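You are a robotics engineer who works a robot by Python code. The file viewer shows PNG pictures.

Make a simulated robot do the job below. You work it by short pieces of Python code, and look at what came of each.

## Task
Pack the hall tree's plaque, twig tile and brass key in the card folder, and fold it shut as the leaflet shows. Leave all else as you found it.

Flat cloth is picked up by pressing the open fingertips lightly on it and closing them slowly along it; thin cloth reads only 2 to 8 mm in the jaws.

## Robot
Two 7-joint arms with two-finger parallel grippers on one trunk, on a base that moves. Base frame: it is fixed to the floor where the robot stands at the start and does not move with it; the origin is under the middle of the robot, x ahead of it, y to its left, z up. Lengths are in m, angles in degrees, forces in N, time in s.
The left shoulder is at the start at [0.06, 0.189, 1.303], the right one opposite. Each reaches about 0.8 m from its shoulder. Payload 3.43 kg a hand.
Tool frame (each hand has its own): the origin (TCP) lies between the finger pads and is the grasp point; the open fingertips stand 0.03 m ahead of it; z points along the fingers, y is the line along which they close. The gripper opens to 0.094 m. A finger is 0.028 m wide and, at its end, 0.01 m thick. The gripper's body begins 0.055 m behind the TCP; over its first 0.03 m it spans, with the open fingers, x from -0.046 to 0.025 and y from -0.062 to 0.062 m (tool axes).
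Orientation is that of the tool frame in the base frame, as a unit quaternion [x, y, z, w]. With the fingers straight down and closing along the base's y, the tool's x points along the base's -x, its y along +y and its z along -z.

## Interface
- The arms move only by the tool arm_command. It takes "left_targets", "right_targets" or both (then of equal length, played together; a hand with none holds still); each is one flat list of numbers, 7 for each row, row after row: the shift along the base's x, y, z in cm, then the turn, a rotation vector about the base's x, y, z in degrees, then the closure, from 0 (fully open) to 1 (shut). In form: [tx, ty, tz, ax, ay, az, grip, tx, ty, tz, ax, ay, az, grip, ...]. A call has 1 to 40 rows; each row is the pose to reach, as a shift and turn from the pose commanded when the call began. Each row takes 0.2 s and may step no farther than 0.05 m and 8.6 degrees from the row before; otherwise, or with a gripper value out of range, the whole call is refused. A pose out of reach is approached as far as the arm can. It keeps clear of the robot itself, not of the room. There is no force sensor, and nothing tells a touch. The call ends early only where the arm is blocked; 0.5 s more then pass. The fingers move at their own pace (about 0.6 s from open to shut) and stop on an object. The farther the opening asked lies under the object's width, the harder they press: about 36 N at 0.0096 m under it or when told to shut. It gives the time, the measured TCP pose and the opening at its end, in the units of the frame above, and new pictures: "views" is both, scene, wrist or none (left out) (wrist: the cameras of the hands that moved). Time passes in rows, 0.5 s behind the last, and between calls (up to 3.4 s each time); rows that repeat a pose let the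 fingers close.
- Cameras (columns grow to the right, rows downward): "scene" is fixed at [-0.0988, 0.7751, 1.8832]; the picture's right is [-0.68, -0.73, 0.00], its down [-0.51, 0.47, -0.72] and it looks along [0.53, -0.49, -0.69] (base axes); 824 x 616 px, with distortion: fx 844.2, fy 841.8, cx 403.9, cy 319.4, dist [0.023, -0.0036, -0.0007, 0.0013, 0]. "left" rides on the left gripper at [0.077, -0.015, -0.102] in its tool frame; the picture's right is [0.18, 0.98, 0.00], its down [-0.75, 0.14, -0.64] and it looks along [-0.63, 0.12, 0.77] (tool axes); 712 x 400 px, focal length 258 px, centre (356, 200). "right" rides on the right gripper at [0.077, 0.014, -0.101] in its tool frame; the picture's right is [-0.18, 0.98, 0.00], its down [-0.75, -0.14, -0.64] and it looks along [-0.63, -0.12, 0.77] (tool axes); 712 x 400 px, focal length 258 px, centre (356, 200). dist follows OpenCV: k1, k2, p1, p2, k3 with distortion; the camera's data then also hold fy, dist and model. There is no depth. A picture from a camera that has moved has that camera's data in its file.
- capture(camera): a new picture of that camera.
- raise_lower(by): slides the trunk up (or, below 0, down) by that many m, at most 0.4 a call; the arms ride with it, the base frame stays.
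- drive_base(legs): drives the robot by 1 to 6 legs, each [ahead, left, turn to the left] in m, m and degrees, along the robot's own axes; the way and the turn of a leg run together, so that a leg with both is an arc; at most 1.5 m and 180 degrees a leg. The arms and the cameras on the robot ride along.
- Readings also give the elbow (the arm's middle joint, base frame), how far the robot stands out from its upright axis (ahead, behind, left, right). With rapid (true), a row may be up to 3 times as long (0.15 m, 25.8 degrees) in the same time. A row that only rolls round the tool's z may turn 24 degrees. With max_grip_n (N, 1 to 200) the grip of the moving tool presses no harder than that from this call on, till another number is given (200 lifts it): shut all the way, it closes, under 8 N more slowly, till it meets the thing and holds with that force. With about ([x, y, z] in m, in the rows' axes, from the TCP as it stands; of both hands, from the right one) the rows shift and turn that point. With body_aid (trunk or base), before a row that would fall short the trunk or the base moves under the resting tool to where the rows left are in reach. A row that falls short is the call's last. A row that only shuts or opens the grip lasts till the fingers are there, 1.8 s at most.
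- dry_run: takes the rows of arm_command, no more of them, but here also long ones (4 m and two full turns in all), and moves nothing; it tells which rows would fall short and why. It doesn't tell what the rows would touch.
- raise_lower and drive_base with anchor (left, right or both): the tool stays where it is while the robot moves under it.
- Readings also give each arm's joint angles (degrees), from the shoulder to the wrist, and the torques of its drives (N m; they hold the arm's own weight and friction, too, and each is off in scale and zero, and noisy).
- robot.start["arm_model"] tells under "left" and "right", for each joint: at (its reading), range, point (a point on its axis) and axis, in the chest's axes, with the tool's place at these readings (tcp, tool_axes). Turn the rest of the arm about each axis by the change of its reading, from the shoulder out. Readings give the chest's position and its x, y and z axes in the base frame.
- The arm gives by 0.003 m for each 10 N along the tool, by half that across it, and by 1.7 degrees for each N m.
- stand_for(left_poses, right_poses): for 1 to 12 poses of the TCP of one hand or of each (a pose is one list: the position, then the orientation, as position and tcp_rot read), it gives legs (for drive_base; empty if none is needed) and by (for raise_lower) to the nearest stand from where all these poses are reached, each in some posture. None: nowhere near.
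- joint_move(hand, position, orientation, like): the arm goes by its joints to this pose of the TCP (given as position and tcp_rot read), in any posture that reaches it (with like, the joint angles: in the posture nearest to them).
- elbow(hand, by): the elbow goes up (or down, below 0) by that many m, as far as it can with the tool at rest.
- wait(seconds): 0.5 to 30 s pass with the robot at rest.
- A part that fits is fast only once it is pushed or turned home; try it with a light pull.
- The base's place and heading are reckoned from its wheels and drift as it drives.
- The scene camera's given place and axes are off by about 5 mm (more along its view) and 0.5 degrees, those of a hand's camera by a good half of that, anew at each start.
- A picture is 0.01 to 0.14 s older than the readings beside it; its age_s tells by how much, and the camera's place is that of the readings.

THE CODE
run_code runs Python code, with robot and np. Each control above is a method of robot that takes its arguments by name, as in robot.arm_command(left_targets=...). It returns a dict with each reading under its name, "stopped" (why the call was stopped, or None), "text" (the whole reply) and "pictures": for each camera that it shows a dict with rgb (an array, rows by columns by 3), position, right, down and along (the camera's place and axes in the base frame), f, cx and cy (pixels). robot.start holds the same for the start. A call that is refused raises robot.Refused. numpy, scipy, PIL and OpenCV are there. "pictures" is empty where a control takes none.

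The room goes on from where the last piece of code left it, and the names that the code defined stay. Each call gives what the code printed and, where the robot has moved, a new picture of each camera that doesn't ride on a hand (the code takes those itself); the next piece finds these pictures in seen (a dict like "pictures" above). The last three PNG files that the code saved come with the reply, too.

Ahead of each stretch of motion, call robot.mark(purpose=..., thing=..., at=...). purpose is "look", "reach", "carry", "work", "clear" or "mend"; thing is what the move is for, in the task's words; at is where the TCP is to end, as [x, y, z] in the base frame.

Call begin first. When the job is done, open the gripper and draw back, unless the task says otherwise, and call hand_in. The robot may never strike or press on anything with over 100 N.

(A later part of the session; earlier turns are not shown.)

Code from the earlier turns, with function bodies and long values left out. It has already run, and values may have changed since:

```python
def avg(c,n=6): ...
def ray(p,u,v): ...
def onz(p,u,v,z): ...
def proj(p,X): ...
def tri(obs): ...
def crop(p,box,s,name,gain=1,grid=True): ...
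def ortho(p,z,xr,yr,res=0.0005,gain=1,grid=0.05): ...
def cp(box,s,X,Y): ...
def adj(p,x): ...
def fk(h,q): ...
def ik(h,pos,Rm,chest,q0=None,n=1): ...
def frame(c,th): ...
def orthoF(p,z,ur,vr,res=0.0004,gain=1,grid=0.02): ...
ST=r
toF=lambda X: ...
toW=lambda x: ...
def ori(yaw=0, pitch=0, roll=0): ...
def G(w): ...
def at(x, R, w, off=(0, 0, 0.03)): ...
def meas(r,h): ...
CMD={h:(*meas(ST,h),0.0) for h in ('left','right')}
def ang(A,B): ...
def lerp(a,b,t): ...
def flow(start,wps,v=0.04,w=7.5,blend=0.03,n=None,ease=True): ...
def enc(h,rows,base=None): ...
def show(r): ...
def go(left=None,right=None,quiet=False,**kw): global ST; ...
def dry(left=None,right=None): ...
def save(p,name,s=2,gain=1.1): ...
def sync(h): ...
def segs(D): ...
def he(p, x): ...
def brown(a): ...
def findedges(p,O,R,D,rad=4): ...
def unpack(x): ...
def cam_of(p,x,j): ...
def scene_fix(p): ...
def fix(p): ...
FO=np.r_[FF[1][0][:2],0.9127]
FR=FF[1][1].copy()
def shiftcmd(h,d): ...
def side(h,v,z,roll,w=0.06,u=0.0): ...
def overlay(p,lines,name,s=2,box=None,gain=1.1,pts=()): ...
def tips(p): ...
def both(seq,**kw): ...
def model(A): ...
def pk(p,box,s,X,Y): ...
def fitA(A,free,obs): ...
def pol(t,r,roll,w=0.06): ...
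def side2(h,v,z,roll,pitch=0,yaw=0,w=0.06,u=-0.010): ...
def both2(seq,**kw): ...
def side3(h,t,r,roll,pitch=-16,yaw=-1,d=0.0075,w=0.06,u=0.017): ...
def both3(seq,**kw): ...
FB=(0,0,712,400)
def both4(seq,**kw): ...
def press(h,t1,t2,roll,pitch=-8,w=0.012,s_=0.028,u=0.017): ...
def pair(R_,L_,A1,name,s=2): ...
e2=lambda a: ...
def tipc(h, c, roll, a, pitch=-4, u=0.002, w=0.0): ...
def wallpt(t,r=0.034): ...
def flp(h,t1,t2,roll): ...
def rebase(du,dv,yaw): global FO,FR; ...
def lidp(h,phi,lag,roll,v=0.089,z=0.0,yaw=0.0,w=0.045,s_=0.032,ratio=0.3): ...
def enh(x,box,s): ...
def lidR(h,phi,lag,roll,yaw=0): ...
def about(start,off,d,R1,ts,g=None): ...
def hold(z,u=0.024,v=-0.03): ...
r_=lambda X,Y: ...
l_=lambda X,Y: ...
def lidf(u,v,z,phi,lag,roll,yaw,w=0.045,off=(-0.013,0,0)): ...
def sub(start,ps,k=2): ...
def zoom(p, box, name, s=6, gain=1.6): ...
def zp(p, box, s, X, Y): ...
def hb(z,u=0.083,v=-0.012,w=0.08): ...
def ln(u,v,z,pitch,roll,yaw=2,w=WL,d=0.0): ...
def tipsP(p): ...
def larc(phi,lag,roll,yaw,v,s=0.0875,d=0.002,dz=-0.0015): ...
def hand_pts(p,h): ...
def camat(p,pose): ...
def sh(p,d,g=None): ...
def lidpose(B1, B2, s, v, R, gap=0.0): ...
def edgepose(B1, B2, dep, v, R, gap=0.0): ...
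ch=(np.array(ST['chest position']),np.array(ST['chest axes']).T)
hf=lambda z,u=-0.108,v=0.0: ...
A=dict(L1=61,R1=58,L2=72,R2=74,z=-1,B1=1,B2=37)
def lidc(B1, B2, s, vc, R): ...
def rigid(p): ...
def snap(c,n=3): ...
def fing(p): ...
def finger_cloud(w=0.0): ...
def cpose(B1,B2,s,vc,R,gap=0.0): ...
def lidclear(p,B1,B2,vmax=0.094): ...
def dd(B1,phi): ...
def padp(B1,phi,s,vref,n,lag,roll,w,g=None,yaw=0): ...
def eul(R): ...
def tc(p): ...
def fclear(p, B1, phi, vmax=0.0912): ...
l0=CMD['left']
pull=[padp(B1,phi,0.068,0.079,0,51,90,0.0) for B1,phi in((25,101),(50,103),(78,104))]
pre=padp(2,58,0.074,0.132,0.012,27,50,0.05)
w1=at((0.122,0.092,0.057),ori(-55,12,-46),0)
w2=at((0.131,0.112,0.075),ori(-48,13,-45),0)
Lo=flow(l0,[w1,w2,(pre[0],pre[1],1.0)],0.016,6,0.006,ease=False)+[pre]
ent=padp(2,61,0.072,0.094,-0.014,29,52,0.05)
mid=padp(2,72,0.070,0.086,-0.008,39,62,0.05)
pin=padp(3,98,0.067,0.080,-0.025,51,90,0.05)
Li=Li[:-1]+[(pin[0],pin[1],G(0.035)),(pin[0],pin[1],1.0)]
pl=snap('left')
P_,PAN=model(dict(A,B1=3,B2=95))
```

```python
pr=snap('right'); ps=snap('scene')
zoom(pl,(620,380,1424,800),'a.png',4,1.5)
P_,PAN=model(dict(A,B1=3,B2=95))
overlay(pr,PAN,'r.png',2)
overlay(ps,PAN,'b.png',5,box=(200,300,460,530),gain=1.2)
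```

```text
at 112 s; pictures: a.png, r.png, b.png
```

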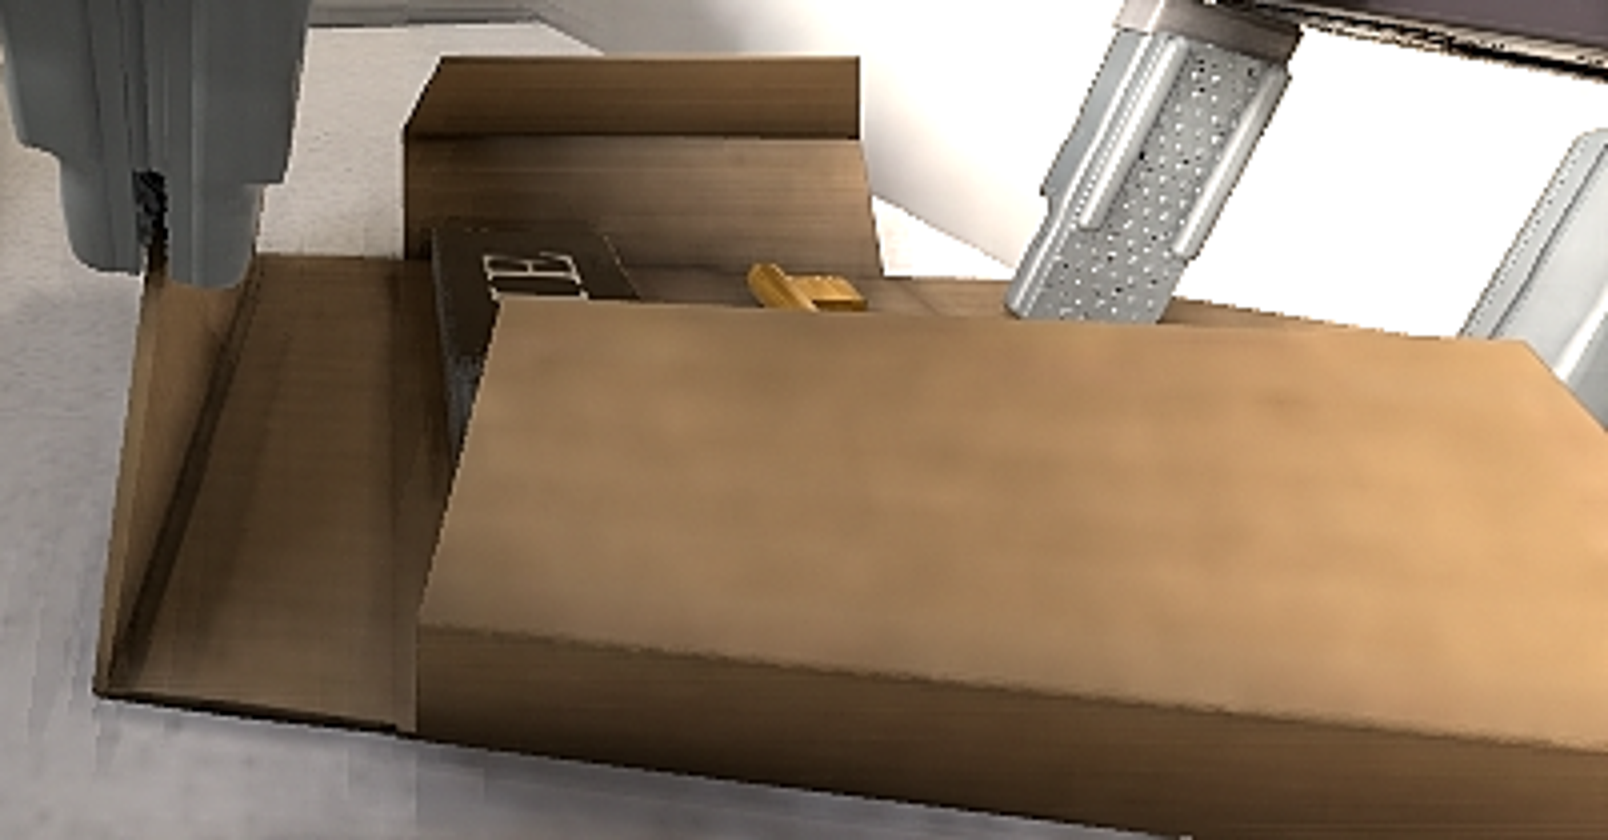

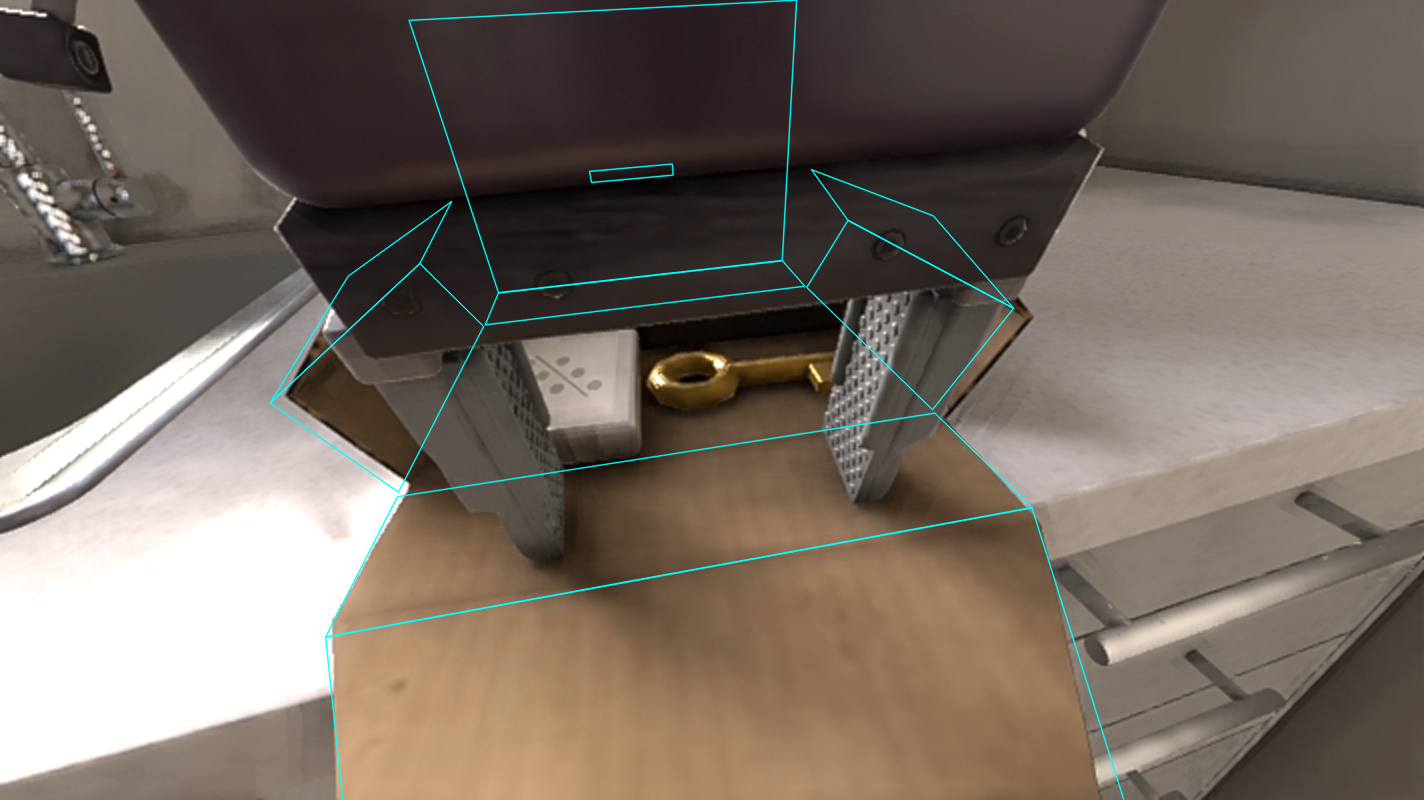

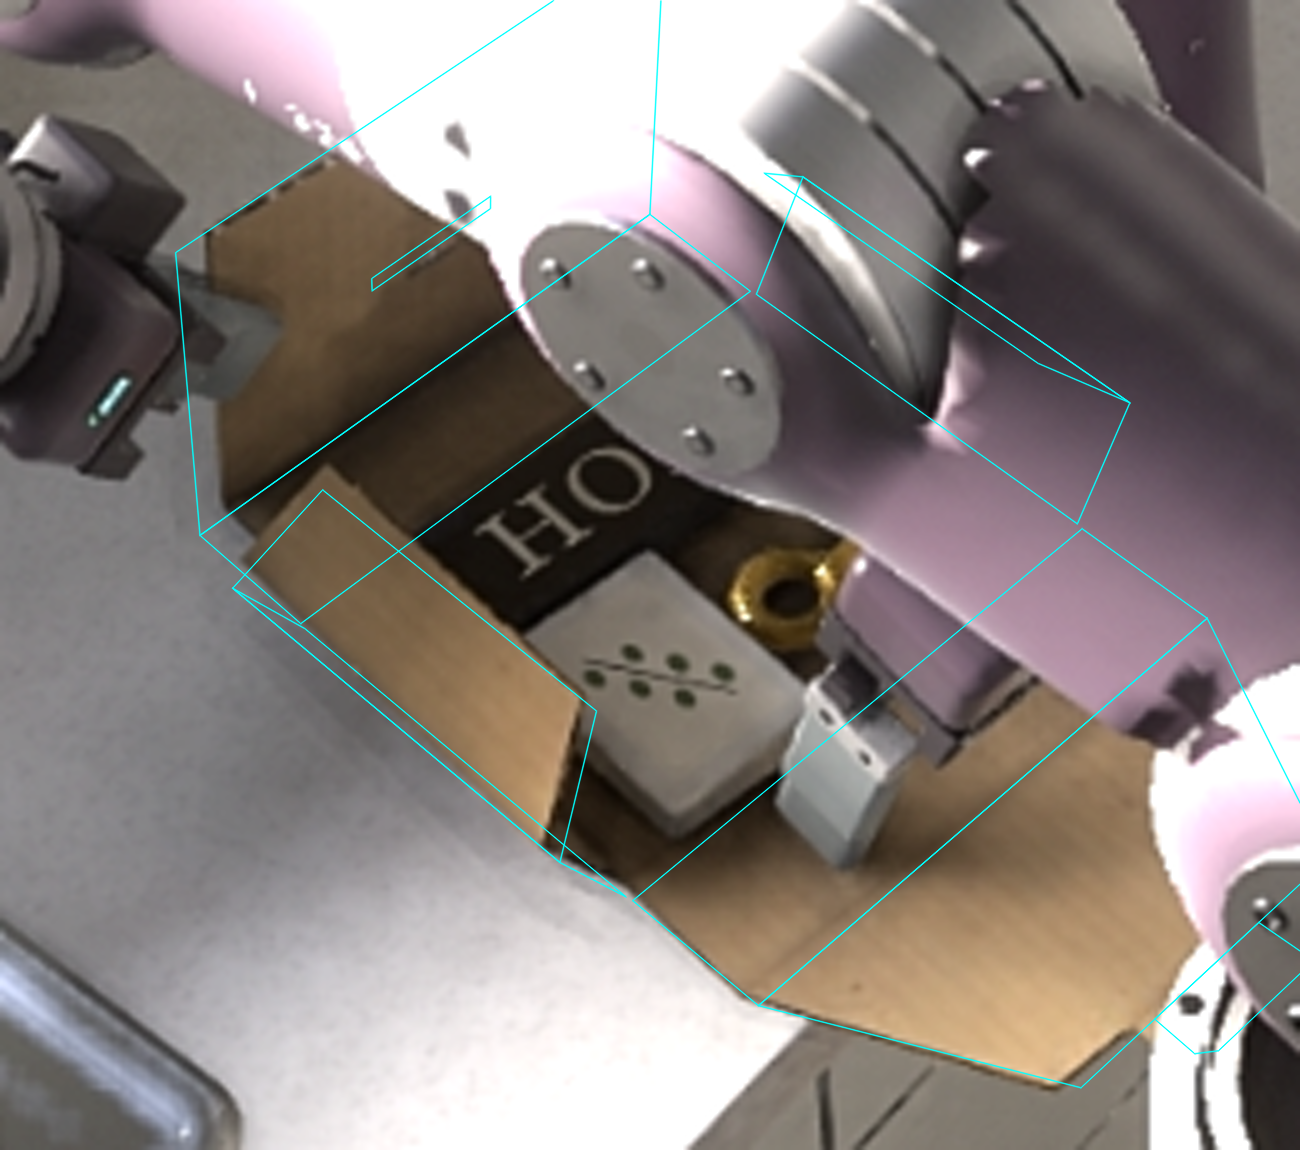

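```python
ba=(620,380,1424,800); bs=(200,300,460,530)
obs=[('B1l',zp(pl,ba,4,110,688)),('B1r',zp(pl,ba,4,258,255)),('R2b',zp(pl,ba,4,440,59)),('R1b',zp(pl,ba,4,404,133)),('R2f',zp(pl,ba,4,859,58)),('R1f',zp(pl,ba,4,860,139)),('R0f',zp(pl,ba,4,882,275)),('L2b',zp(pl,ba,4,500,300)),('L2f',zp(pl,ba,4,1523,343)),('L1b',zp(pl,ba,4,420,620)),
('F1l',pk(pr,FB,2,332,622)),('L0f',pk(pr,FB,2,408,480)),('L1f',pk(pr,FB,2,288,396)),('R1f',pk(pr,FB,2,1030,316)),('F1r',pk(pr,FB,2,1033,514)),
('B1l',pk(ps,bs,5,222,500)),('B2l',pk(ps,bs,5,207,234)),('L2b',pk(ps,bs,5,329,464)),('F1l',pk(ps,bs,5,752,998)),('F2l',pk(ps,bs,5,1057,1086))]
A1=fitA(dict(A,B1=3,B2=95),['B2','B1','u','v','yaw','L1','R1','L2','R2'],obs)
print(eul(pl['tcp'][1]),eul(CMD['left'][1]))
```

```text
{'B2': 96.9, 'B1': 3.5, 'u': 0.4, 'v': -5.4, 'yaw': -3.2, 'L1': 61.2, 'R1': 57.4, 'L2': 68.8, 'R2': 72.6} res [ 1.8 -0.6  1.8  1.4 -0.5 -0.1  0.9 -0.3  0.5 -0.   0.8 -0.  -0.2 -0.9
 -2.3 -0.4  0.  -0.1 -1.5 -1.2  0.7  2.6 -0.6  0.2 -0.7  3.2 -0.   0.9
 -2.6 -2.7 -0.5  0.4  0.  -0.   0.1 -0.3 -2.4 -0.5 -0.2  1.4]
[-96.   7. -40.] [-95.   6. -39.]
at 112 s; pictures: none, as the robot has not moved
```

```python
FO0,FR0=FO.copy(),FR.copy()
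rebase(0.4,-5.4,-3.2)
P,R=pl['tcp']; X=toF(P+R@[0.0135,0,0.03]); c=np.array([0.0709,-0.001])+0.046*e2(3.5); d=X[[0,2]]-c
sG,vG=d@e2(100.4),X[1]; print('grasp s,v,n',sG,vG,d@e2(190.4),eul(R),eul(lidR('left',100.4,51,90)))
FO,FR=FO0,FR0; rebase(0.4,-4.0,-2.5)
A=dict(L1=61,R1=58,L2=70,R2=73,z=-1,B1=3,B2=97)
def gp(B1,phi,bias=0.0,g=1.0):
    p=padp(B1,phi,sG,vG,0,51+(phi-100.4)*0,90,0.0); return (p[0]+FR@np.array([-bias,0,-0.0015]),p[1],g)
print(tc(CMD['left']),tc(gp(3.5,100.4)),tc((P,R,0)))
PU=[gp(4,100,0.001),gp(8,101,0.002),gp(15,102,0.0025),gp(24,103,0.002),gp(35,103.5,0.001)]
PU2=[gp(b,104) for b in(46,57,68,77,83)]
r=dry(PU+PU2)
q=ST['left_joint angles']
for p in PU+PU2:
    e,q=ik('left',p[0],p[1],ch,q)[0]; print(round(e,2),q.round(0))
```

```text
grasp s,v,n 0.06994092690708173 0.09365785885838425 2.0445616016730652e-05 [-94.   9. -39.] [-97.   8. -39.]
[102.6  78.1  76.2] [102.7  83.2  77.5] [104.4  80.5  79. ]
every row is in reach
0.0 [   6.   66.    5.   77.   57.   50. -152.]
0.0 [   6.   65.    6.   79.   59.   49. -155.]
0.0 [   6.   63.    7.   81.   61.   48. -157.]
0.0 [   6.   61.    7.   83.   62.   48. -159.]
0.0 [   6.   59.    8.   85.   63.   47. -161.]
0.0 [   7.   57.    9.   87.   64.   47. -162.]
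0.0 [   7.   55.    9.   89.   64.   47. -164.]
0.0 [   7.   54.   10.   91.   65.   46. -165.]
0.0 [   7.   52.   11.   92.   66.   46. -166.]
0.0 [   7.   52.   11.   93.   66.   46. -167.]
at 112 s; pictures: scene
```

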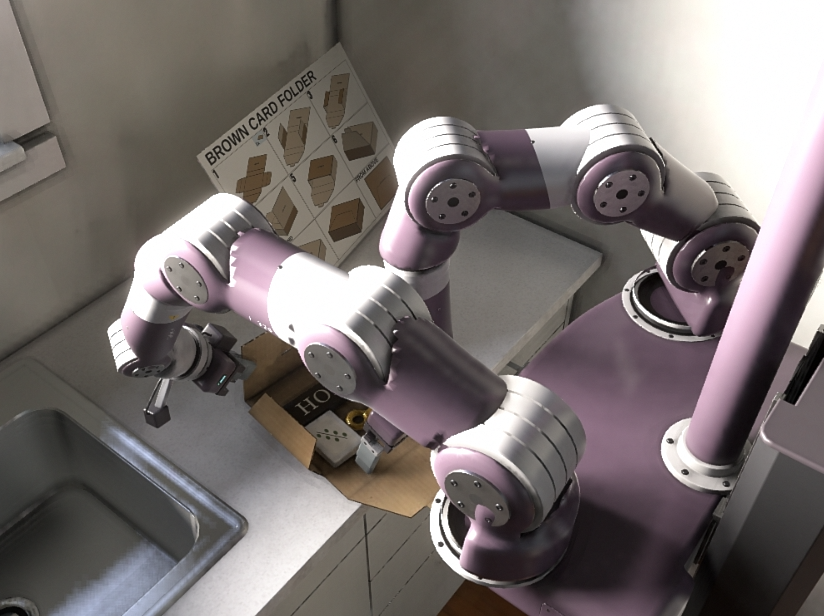

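```python
robot.mark(purpose='work',thing='card folder back wall',at=list(PU2[-1][0]))
r=go(PU)
pl=snap('left'); pr=snap('right')
P_,PAN=model(dict(A,B1=35,B2=68.5))
overlay(pl,PAN+fing(pl),'l.png',2,gain=1.3)
overlay(pr,PAN,'r.png',2)
```

```text
left tip [ 91.2  83.9 104.6] err [1.1 0.6 4.3] aerr [ 0.2 -1.8  0.4] w 0.0021 q [6.4, 58.2, 9.2, 85.3, 65.6, 46.3, -164.3] tq [-1.58, -13.01, -5.81, 1.32, -0.99, 1.53, 0.39]
right tip [-97.   -3.8   4. ] err [-1.7  0.2  7.2] aerr [-0.1 -0.2 -0.3] w 0.0806 q [-46.9, 50.5, 24.9, 108.9, 42.4, -21.3, 9.4] tq [-1.34, -4.89, -1.68, -0.58, -0.25, 0.71, -0.2]
at 114 s; pictures: scene, l.png, r.png
```

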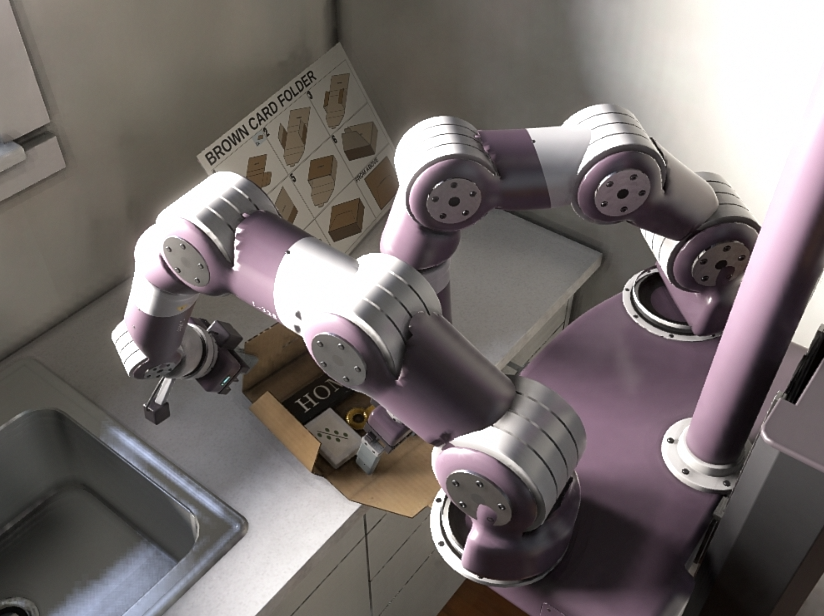

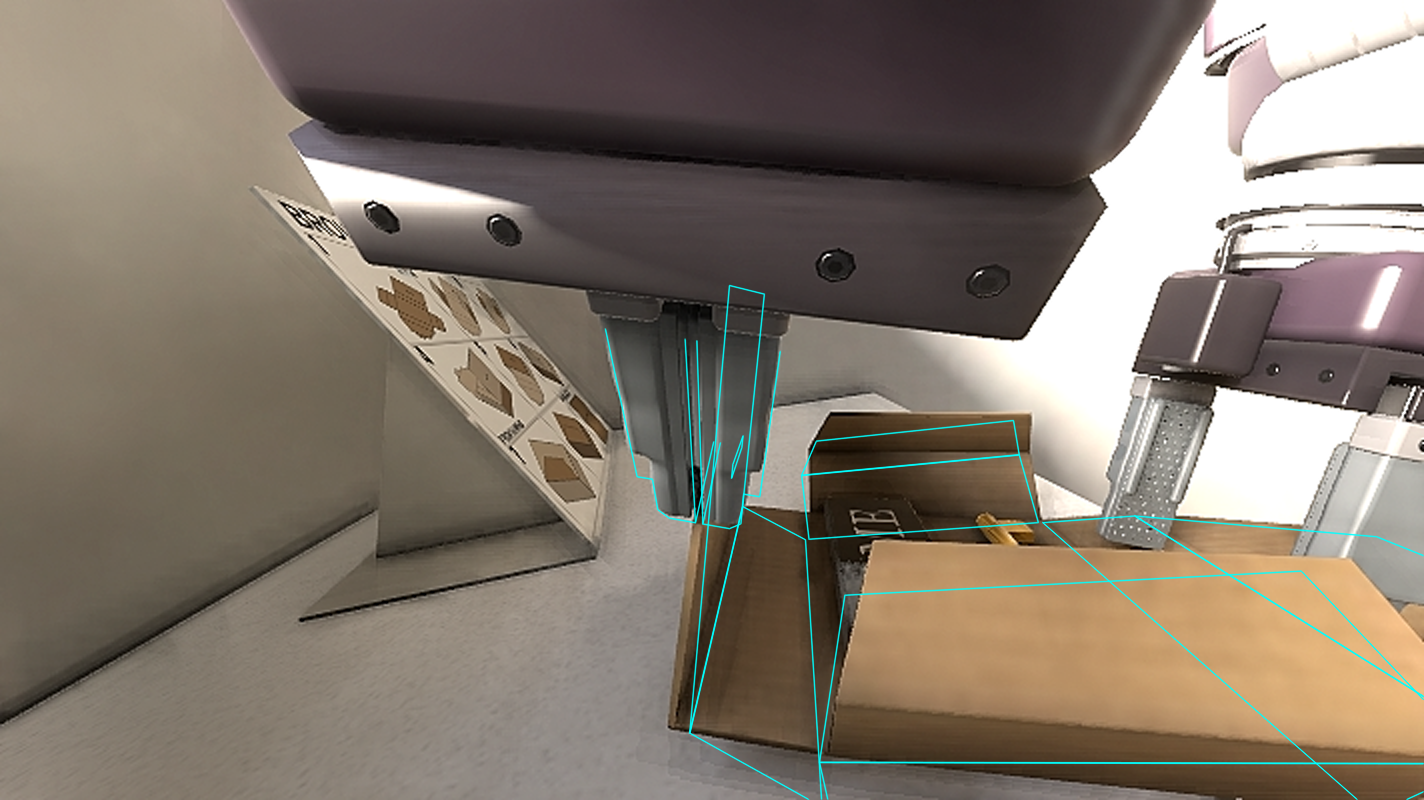

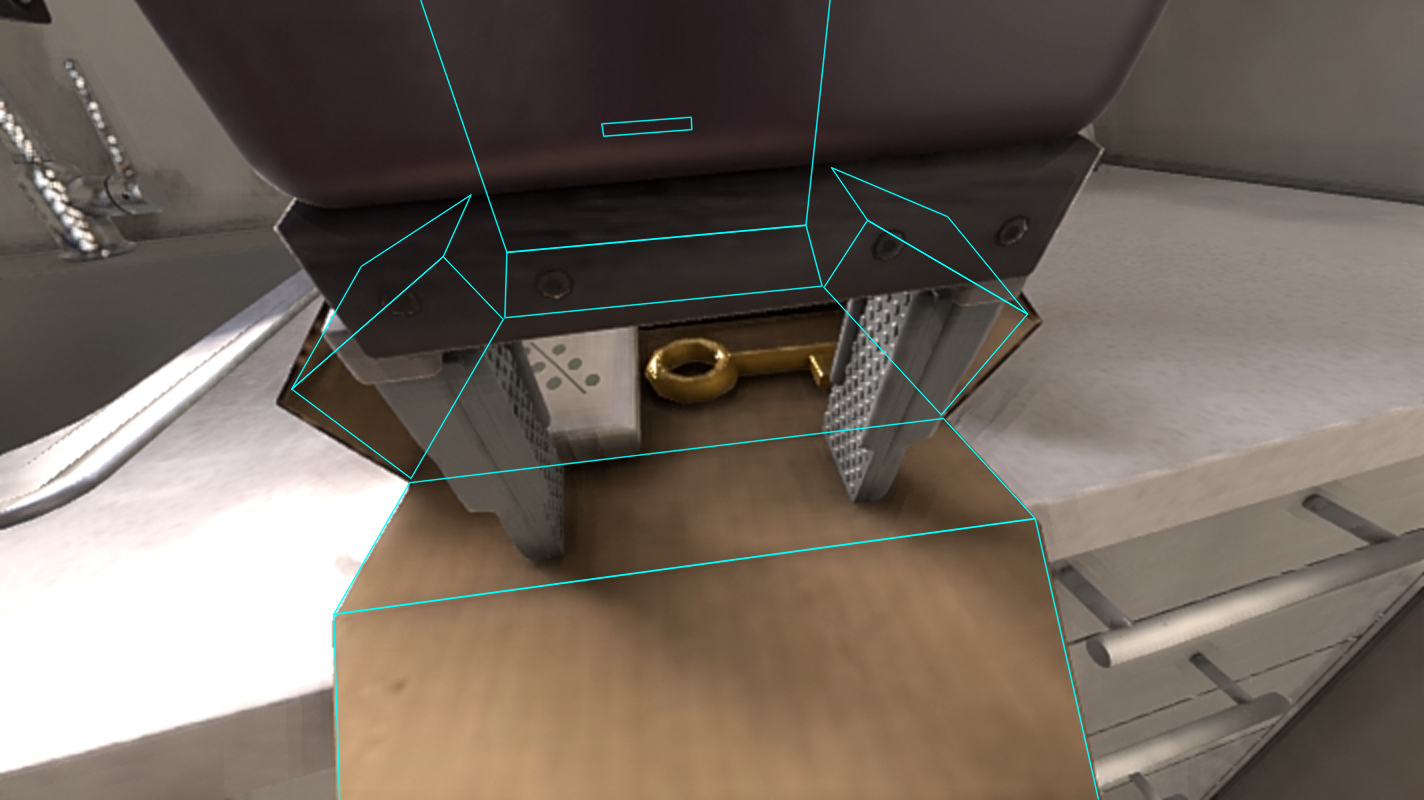

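```python
def wrench(h,r,base,pt):
    q=r[h+'_joint angles']; cp,cR=np.array(r['chest position']),np.array(r['chest axes']).T
    _,_,PP,AA=fk(h,q); PP=cp+PP@cR.T; AA=AA@cR.T
    J=np.array([np.r_[FR.T@np.cross(a,pt-p),FR.T@a] for p,a in zip(PP,AA)])
    d=np.array(r[h+'_joint torques'])-base; W=1/np.array([.5,.5,.4,.3,.15,.15,.05])
    x,*_=np.linalg.lstsq(J*W[:,None],d*W,rcond=None); return x,(J@x-d).round(2)
tq=np.mean([robot.capture(camera='left').get('left_joint torques',ST['left_joint torques']) for _ in range(1)],0); print(tq)
P,R=pl['tcp']; pt=P+R@[-0.005,0,0.022]
x,res=wrench('left',ST,np.array([0,-15.2,-8.5,-2.4,0.15,0.6,0.07]),pt); print('force by hand on card',x.round(2),res,toF(pt))
zoom(pl,(620,380,1424,800),'a.png',4,1.5)
zoom(pl,(640,460,960,800),'b.png',7,2.2)
ps=snap('scene'); zoom(ps,(440,620,900,1060),'c.png',5,1.3)
```

```text
[ -1.58 -13.01  -5.81   1.32  -0.99   1.53   0.39]
force by hand on card [-8.96 -3.28  2.    0.73  0.4   0.32] [-0.   -0.24  0.32 -0.11 -0.    0.    0.  ] [0.08920661 0.08487217 0.11310677]
at 114 s; pictures: a.png, b.png, c.png
```

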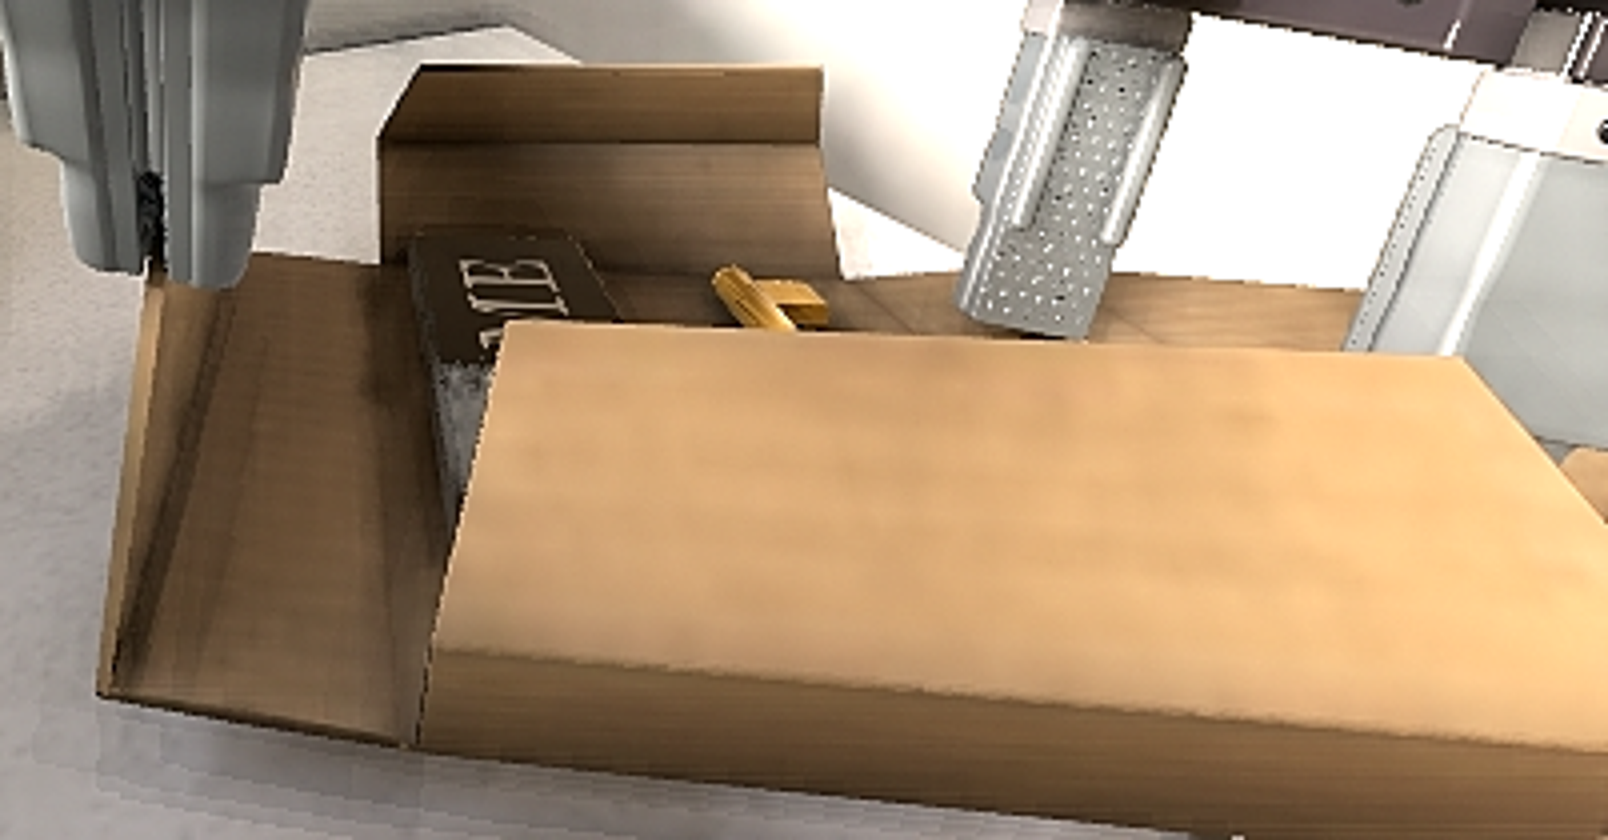

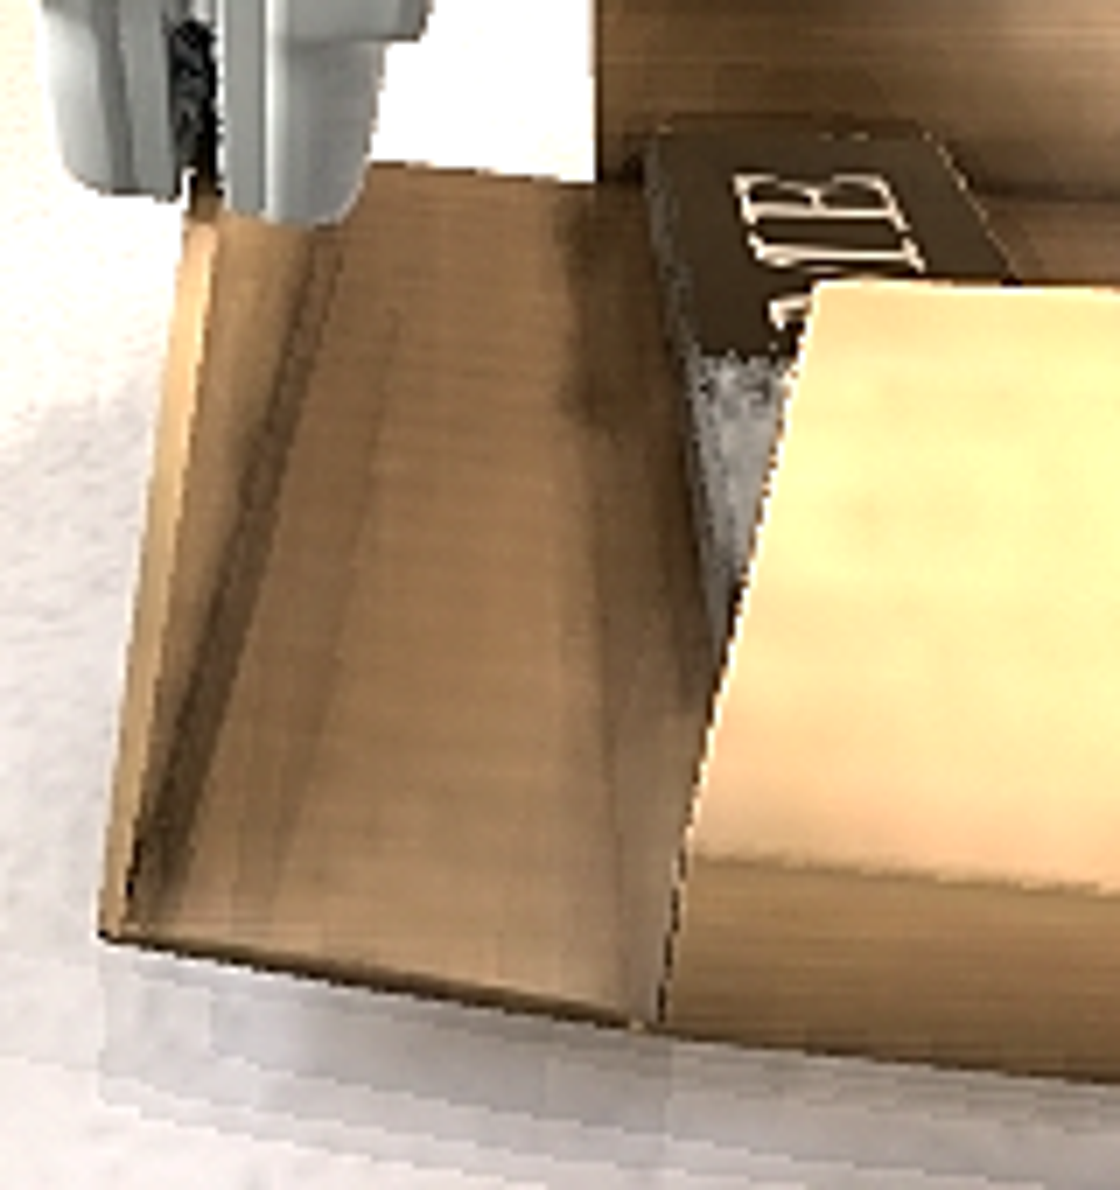

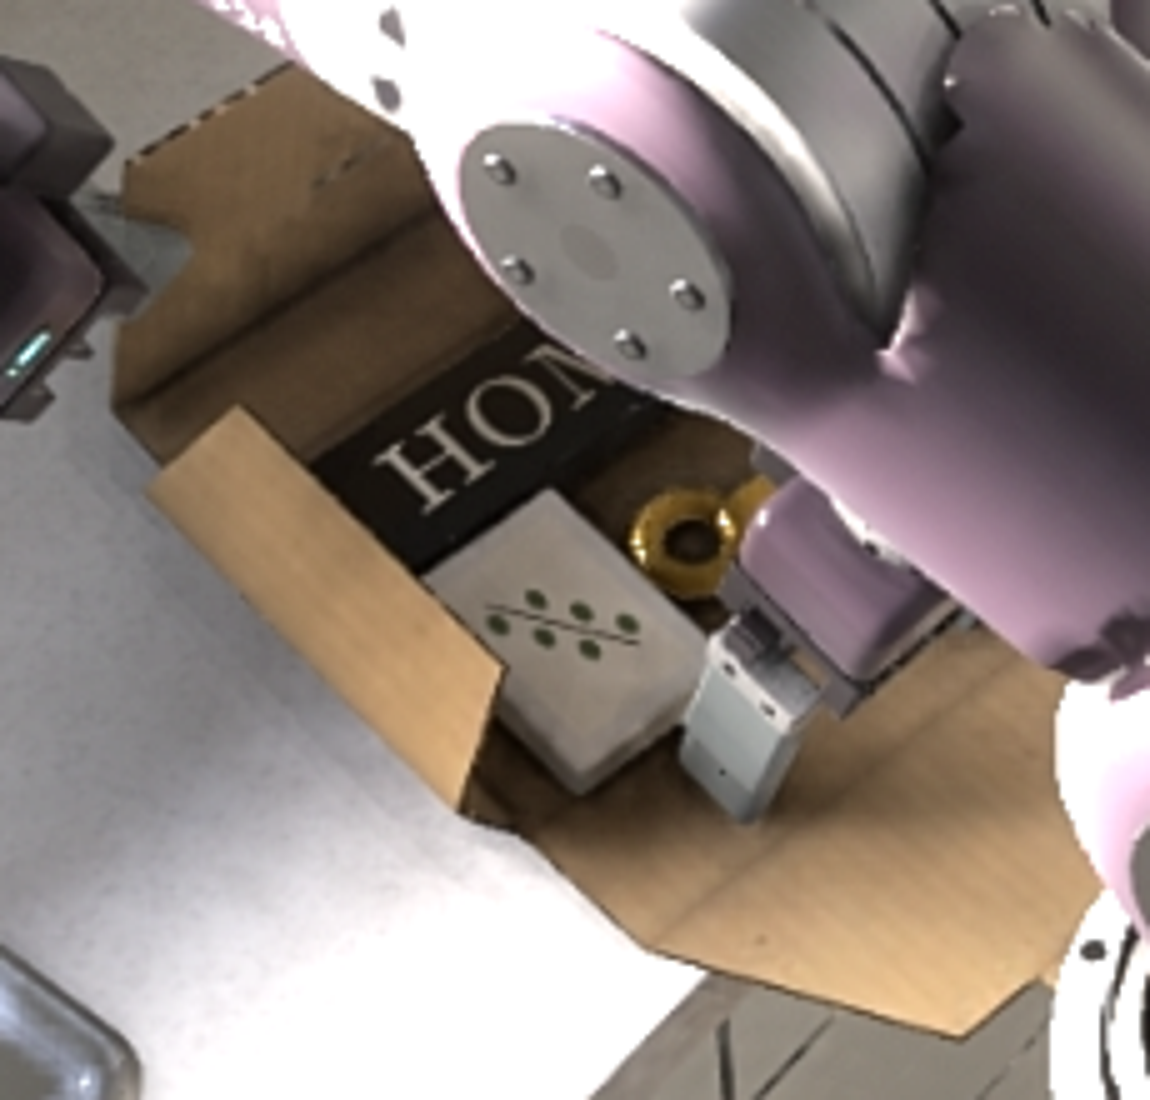

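```python
Lb=[gp(26,103,-0.001),gp(15,101.5,-0.001),gp(7,100.5,-0.0005),gp(3.5,100,0)]
r0=CMD['right']; Rp=ori(0,26,0)
hp=lambda z,u=0.027,v=-0.012: at((u,v,z),Rp,0.08,off=(0.013,0,0.03))
s0=sh(r0,(0,0,0.010))
Rr=[r0]*4+[s0]+flow(s0,[at((-0.108,-0.005,0.032),ori(0,19,0),0.08,off=(0.013,0,0.03)),hp(0.036,0.022),hp(0.024),hp(0.015)],0.034,6,0.016)+[hp(0.011),hp(0.007)]
for p in Rr[4:]:
    t=tipsP(p); i=t[:,2].argmin(); print(t[i].round(0),end=' ')
r=dry(Lb,Rr)
```

```text
[-106.  -45.    2.] [-110.   43.   18.] [-86. -46.  32.] [-54. -48.  33.] [-22. -50.  34.] [ 10. -51.  35.] [ 26. -52.  24.] [ 26. -52.  15.] [ 26. -52.  11.] [ 26. -52.   7.] every row is in reach
at 114 s; pictures: scene
```

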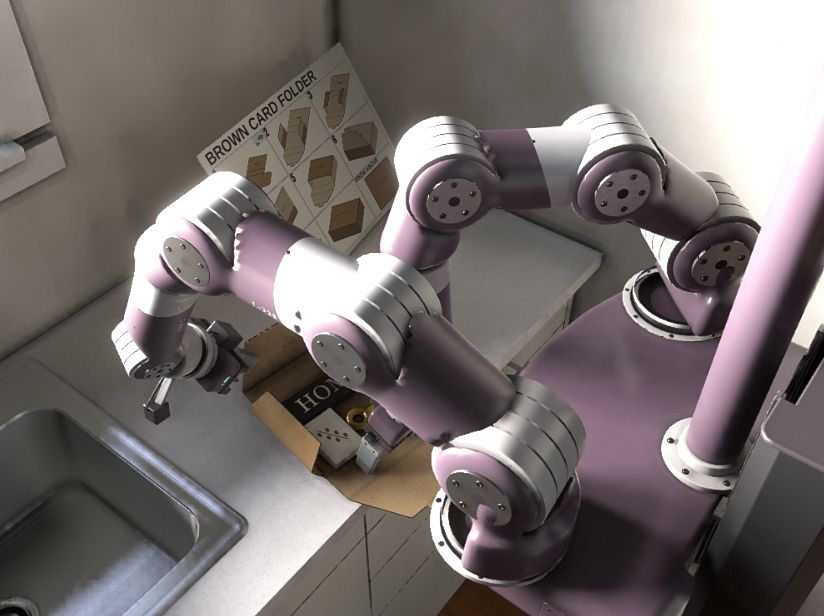

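```python
robot.mark(purpose='mend',thing='card folder back wall',at=list(Rr[-1][0]))
r=go(Lb,Rr)
pl=snap('left'); pr=snap('right')
P_,PAN=model(dict(A,B1=3.5,B2=96.5))
overlay(pl,PAN+fing(pl),'l.png',2,gain=1.3)
overlay(pr,PAN,'r.png',2)
P,R=pl['tcp']; print(wrench('left',ST,np.array([0,-15.4,-8.5,-2.5,0.15,0.6,0.07]),P+R@[-0.005,0,0.022])[0].round(2))
```

```text
left tip [102.1  84.3  80. ] err [-1.1  1.2  2.5] aerr [ 0.1 -0.  -0.1] w 0.0019 q [5.6, 66.2, 5.8, 76.6, 57.6, 49.5, -152.6] tq [-1.35, -15.21, -8.67, -2.32, 0.54, 0.76, 0.05]
right tip [ 38.8 -10.2  20.5] err [-0.2  1.8  7.6] aerr [-0.  -0.7 -0. ] w 0.0803 q [-33.2, 58.3, 13.2, 100.7, 53.5, -21.4, -13.9] tq [-1.71, -7.0, -2.75, -0.22, 0.17, 1.24, -0.1]
[-0.62 -3.39 -0.08  0.15 -0.43  0.36]
at 117 s; pictures: scene, l.png, r.png
```

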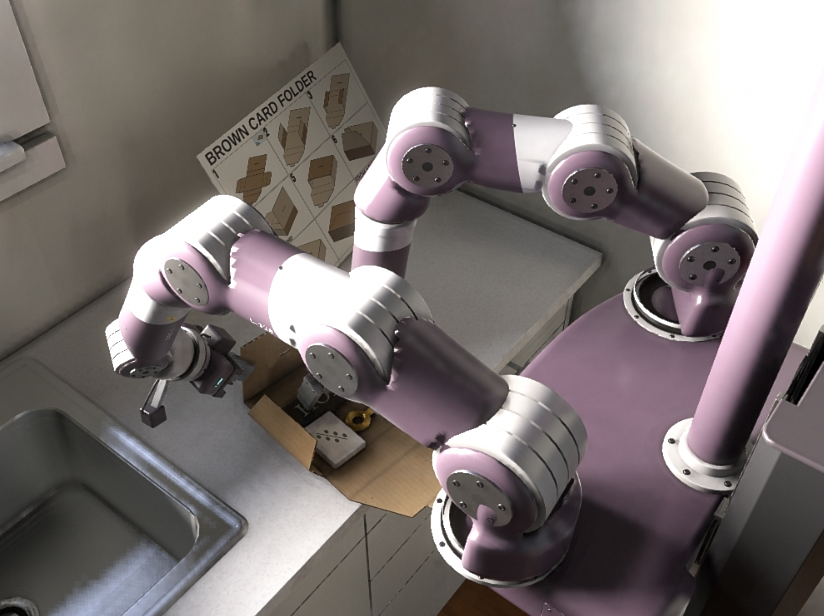

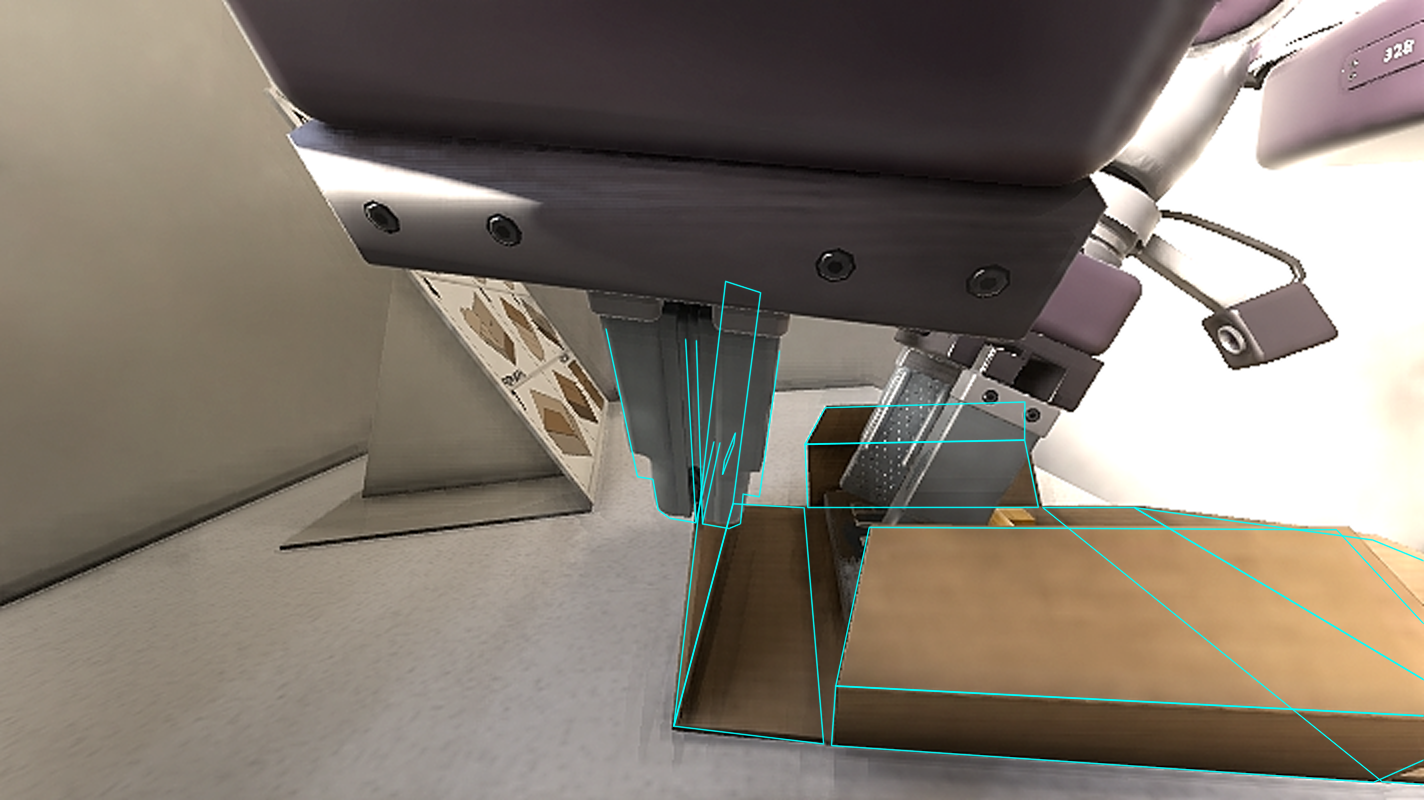

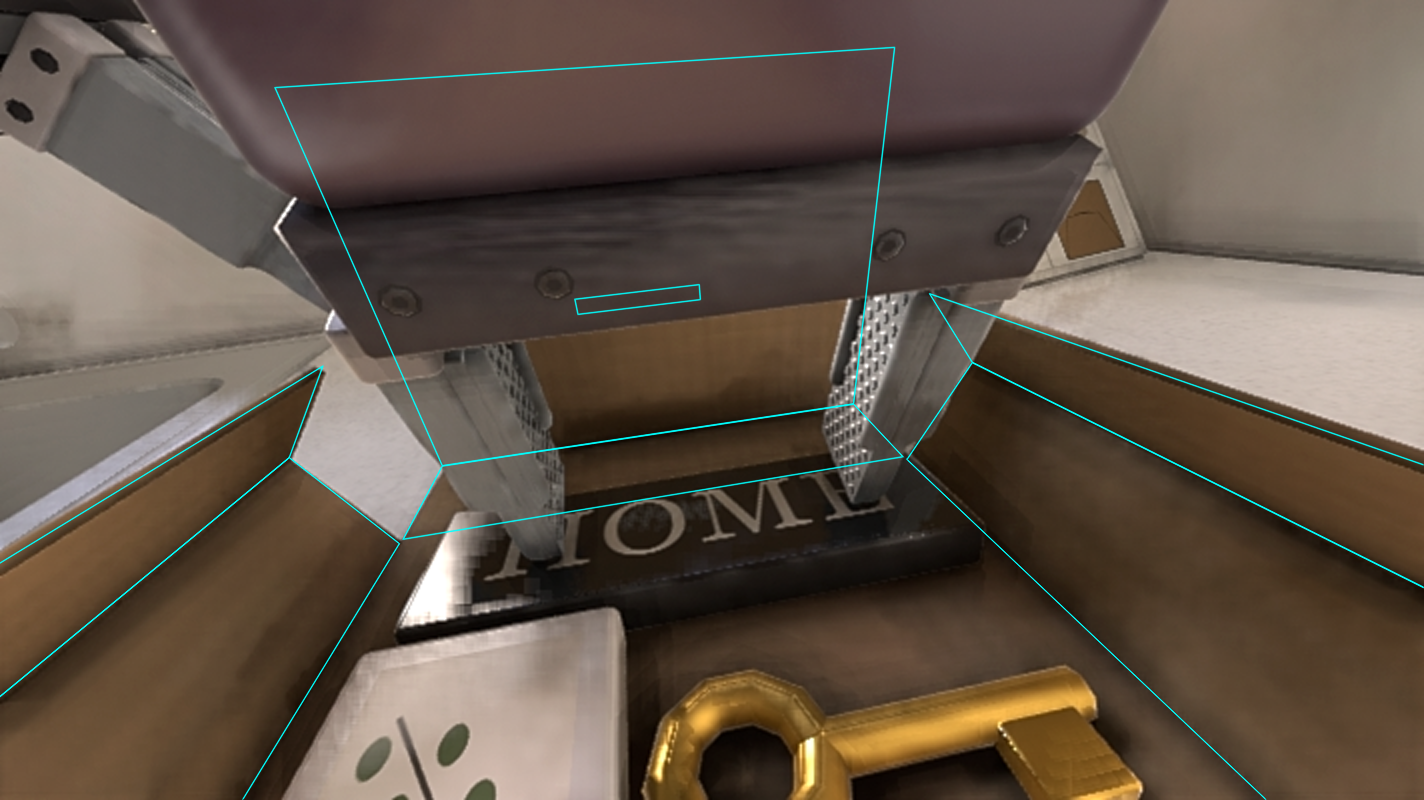

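```python
robot.mark(purpose='work',thing='card folder back wall',at=list(gp(83,104)[0]))
r=go([gp(7,100.5),gp(12,101),gp(17,101.5)])
pl=snap('left')
P_,PAN=model(dict(A,B1=17,B2=84.5))
overlay(pl,PAN+fing(pl),'l.png',3,box=(0,0,420,250),gain=1.4)
P,R=pl['tcp']; print(wrench('left',ST,np.array([-1,-15.2,-8.6,-2.35,0.4,0.7,0.05]),P+R@[-0.005,0,0.022])[0].round(2))
```

```text
left tip [98.9 84.4 88.4] err [-0.4  1.3  0.5] aerr [-0.  -0.1  0.1] w 0.0019 q [5.8, 63.3, 7.1, 79.5, 60.0, 48.4, -156.1] tq [-1.71, -16.96, -8.51, -1.92, 0.39, 1.54, 0.22]
right tip [ 38.9 -10.2  20.5] err [-0.1  1.8  7.6] aerr [-0.  -0.7 -0. ] w 0.0803 q [-33.2, 58.2, 13.3, 100.8, 53.5, -21.4, -13.9] tq [-2.14, -6.47, -3.07, -0.64, 0.17, 1.02, -0.07]
[-3.73 -1.76  5.42  0.43  0.05  0.29]
at 118 s; pictures: scene, l.png
```

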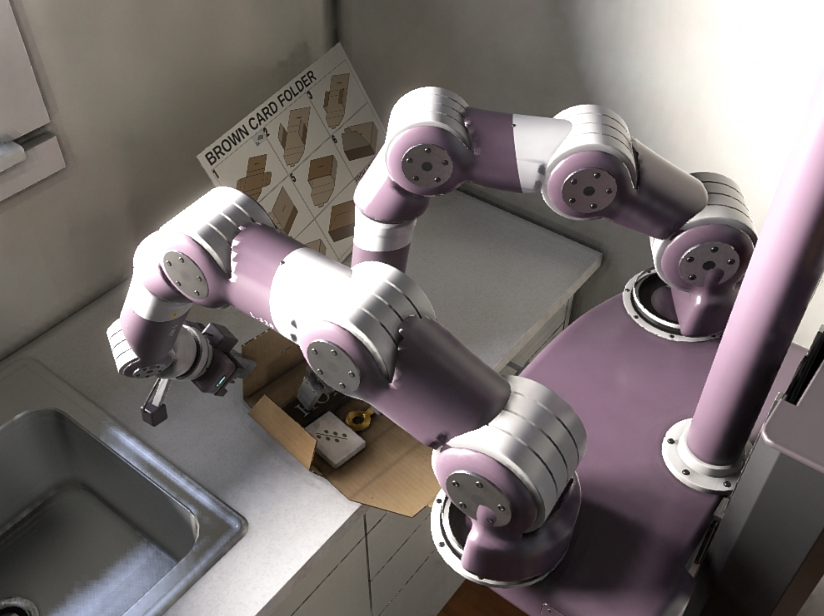

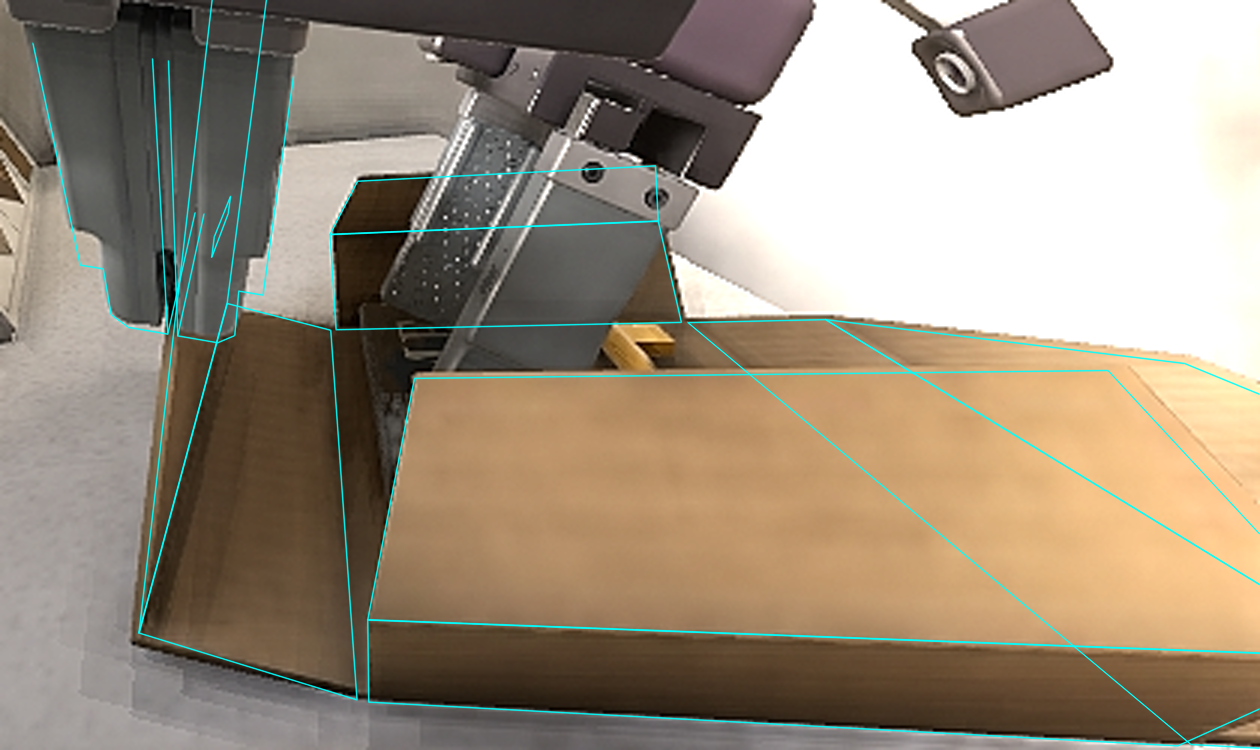

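```python
r=go([gp(24,102.5),gp(33,103.5),gp(43,104),gp(52,104)])
pl=snap('left')
P_,PAN=model(dict(A,B1=52,B2=52))
overlay(pl,PAN+fing(pl),'l.png',3,box=(0,0,420,250),gain=1.4)
P,R=pl['tcp']; print(wrench('left',ST,np.array([-1,-15.0,-8.5,-2.3,0.4,0.7,0.05]),P+R@[-0.005,0,0.022])[0].round(2))
```

```text
left tip [ 81.9  85.2 110.2] err [1.4 2.  0.3] aerr [ 0.1 -0.7  0.1] w 0.0019 q [6.6, 55.7, 10.4, 87.2, 65.2, 46.3, -164.3] tq [-2.16, -16.14, -7.92, -0.83, 0.22, 2.09, 0.11]
right tip [ 38.8 -10.2  20.5] err [-0.1  1.8  7.6] aerr [-0.  -0.6 -0. ] w 0.0803 q [-33.2, 58.2, 13.3, 100.8, 53.5, -21.4, -13.9] tq [-2.15, -7.28, -2.97, -0.84, 0.06, 1.05, -0.06]
[-6.61 -2.78  5.74  0.18 -0.3   0.41]
at 119 s; pictures: scene, l.png
```

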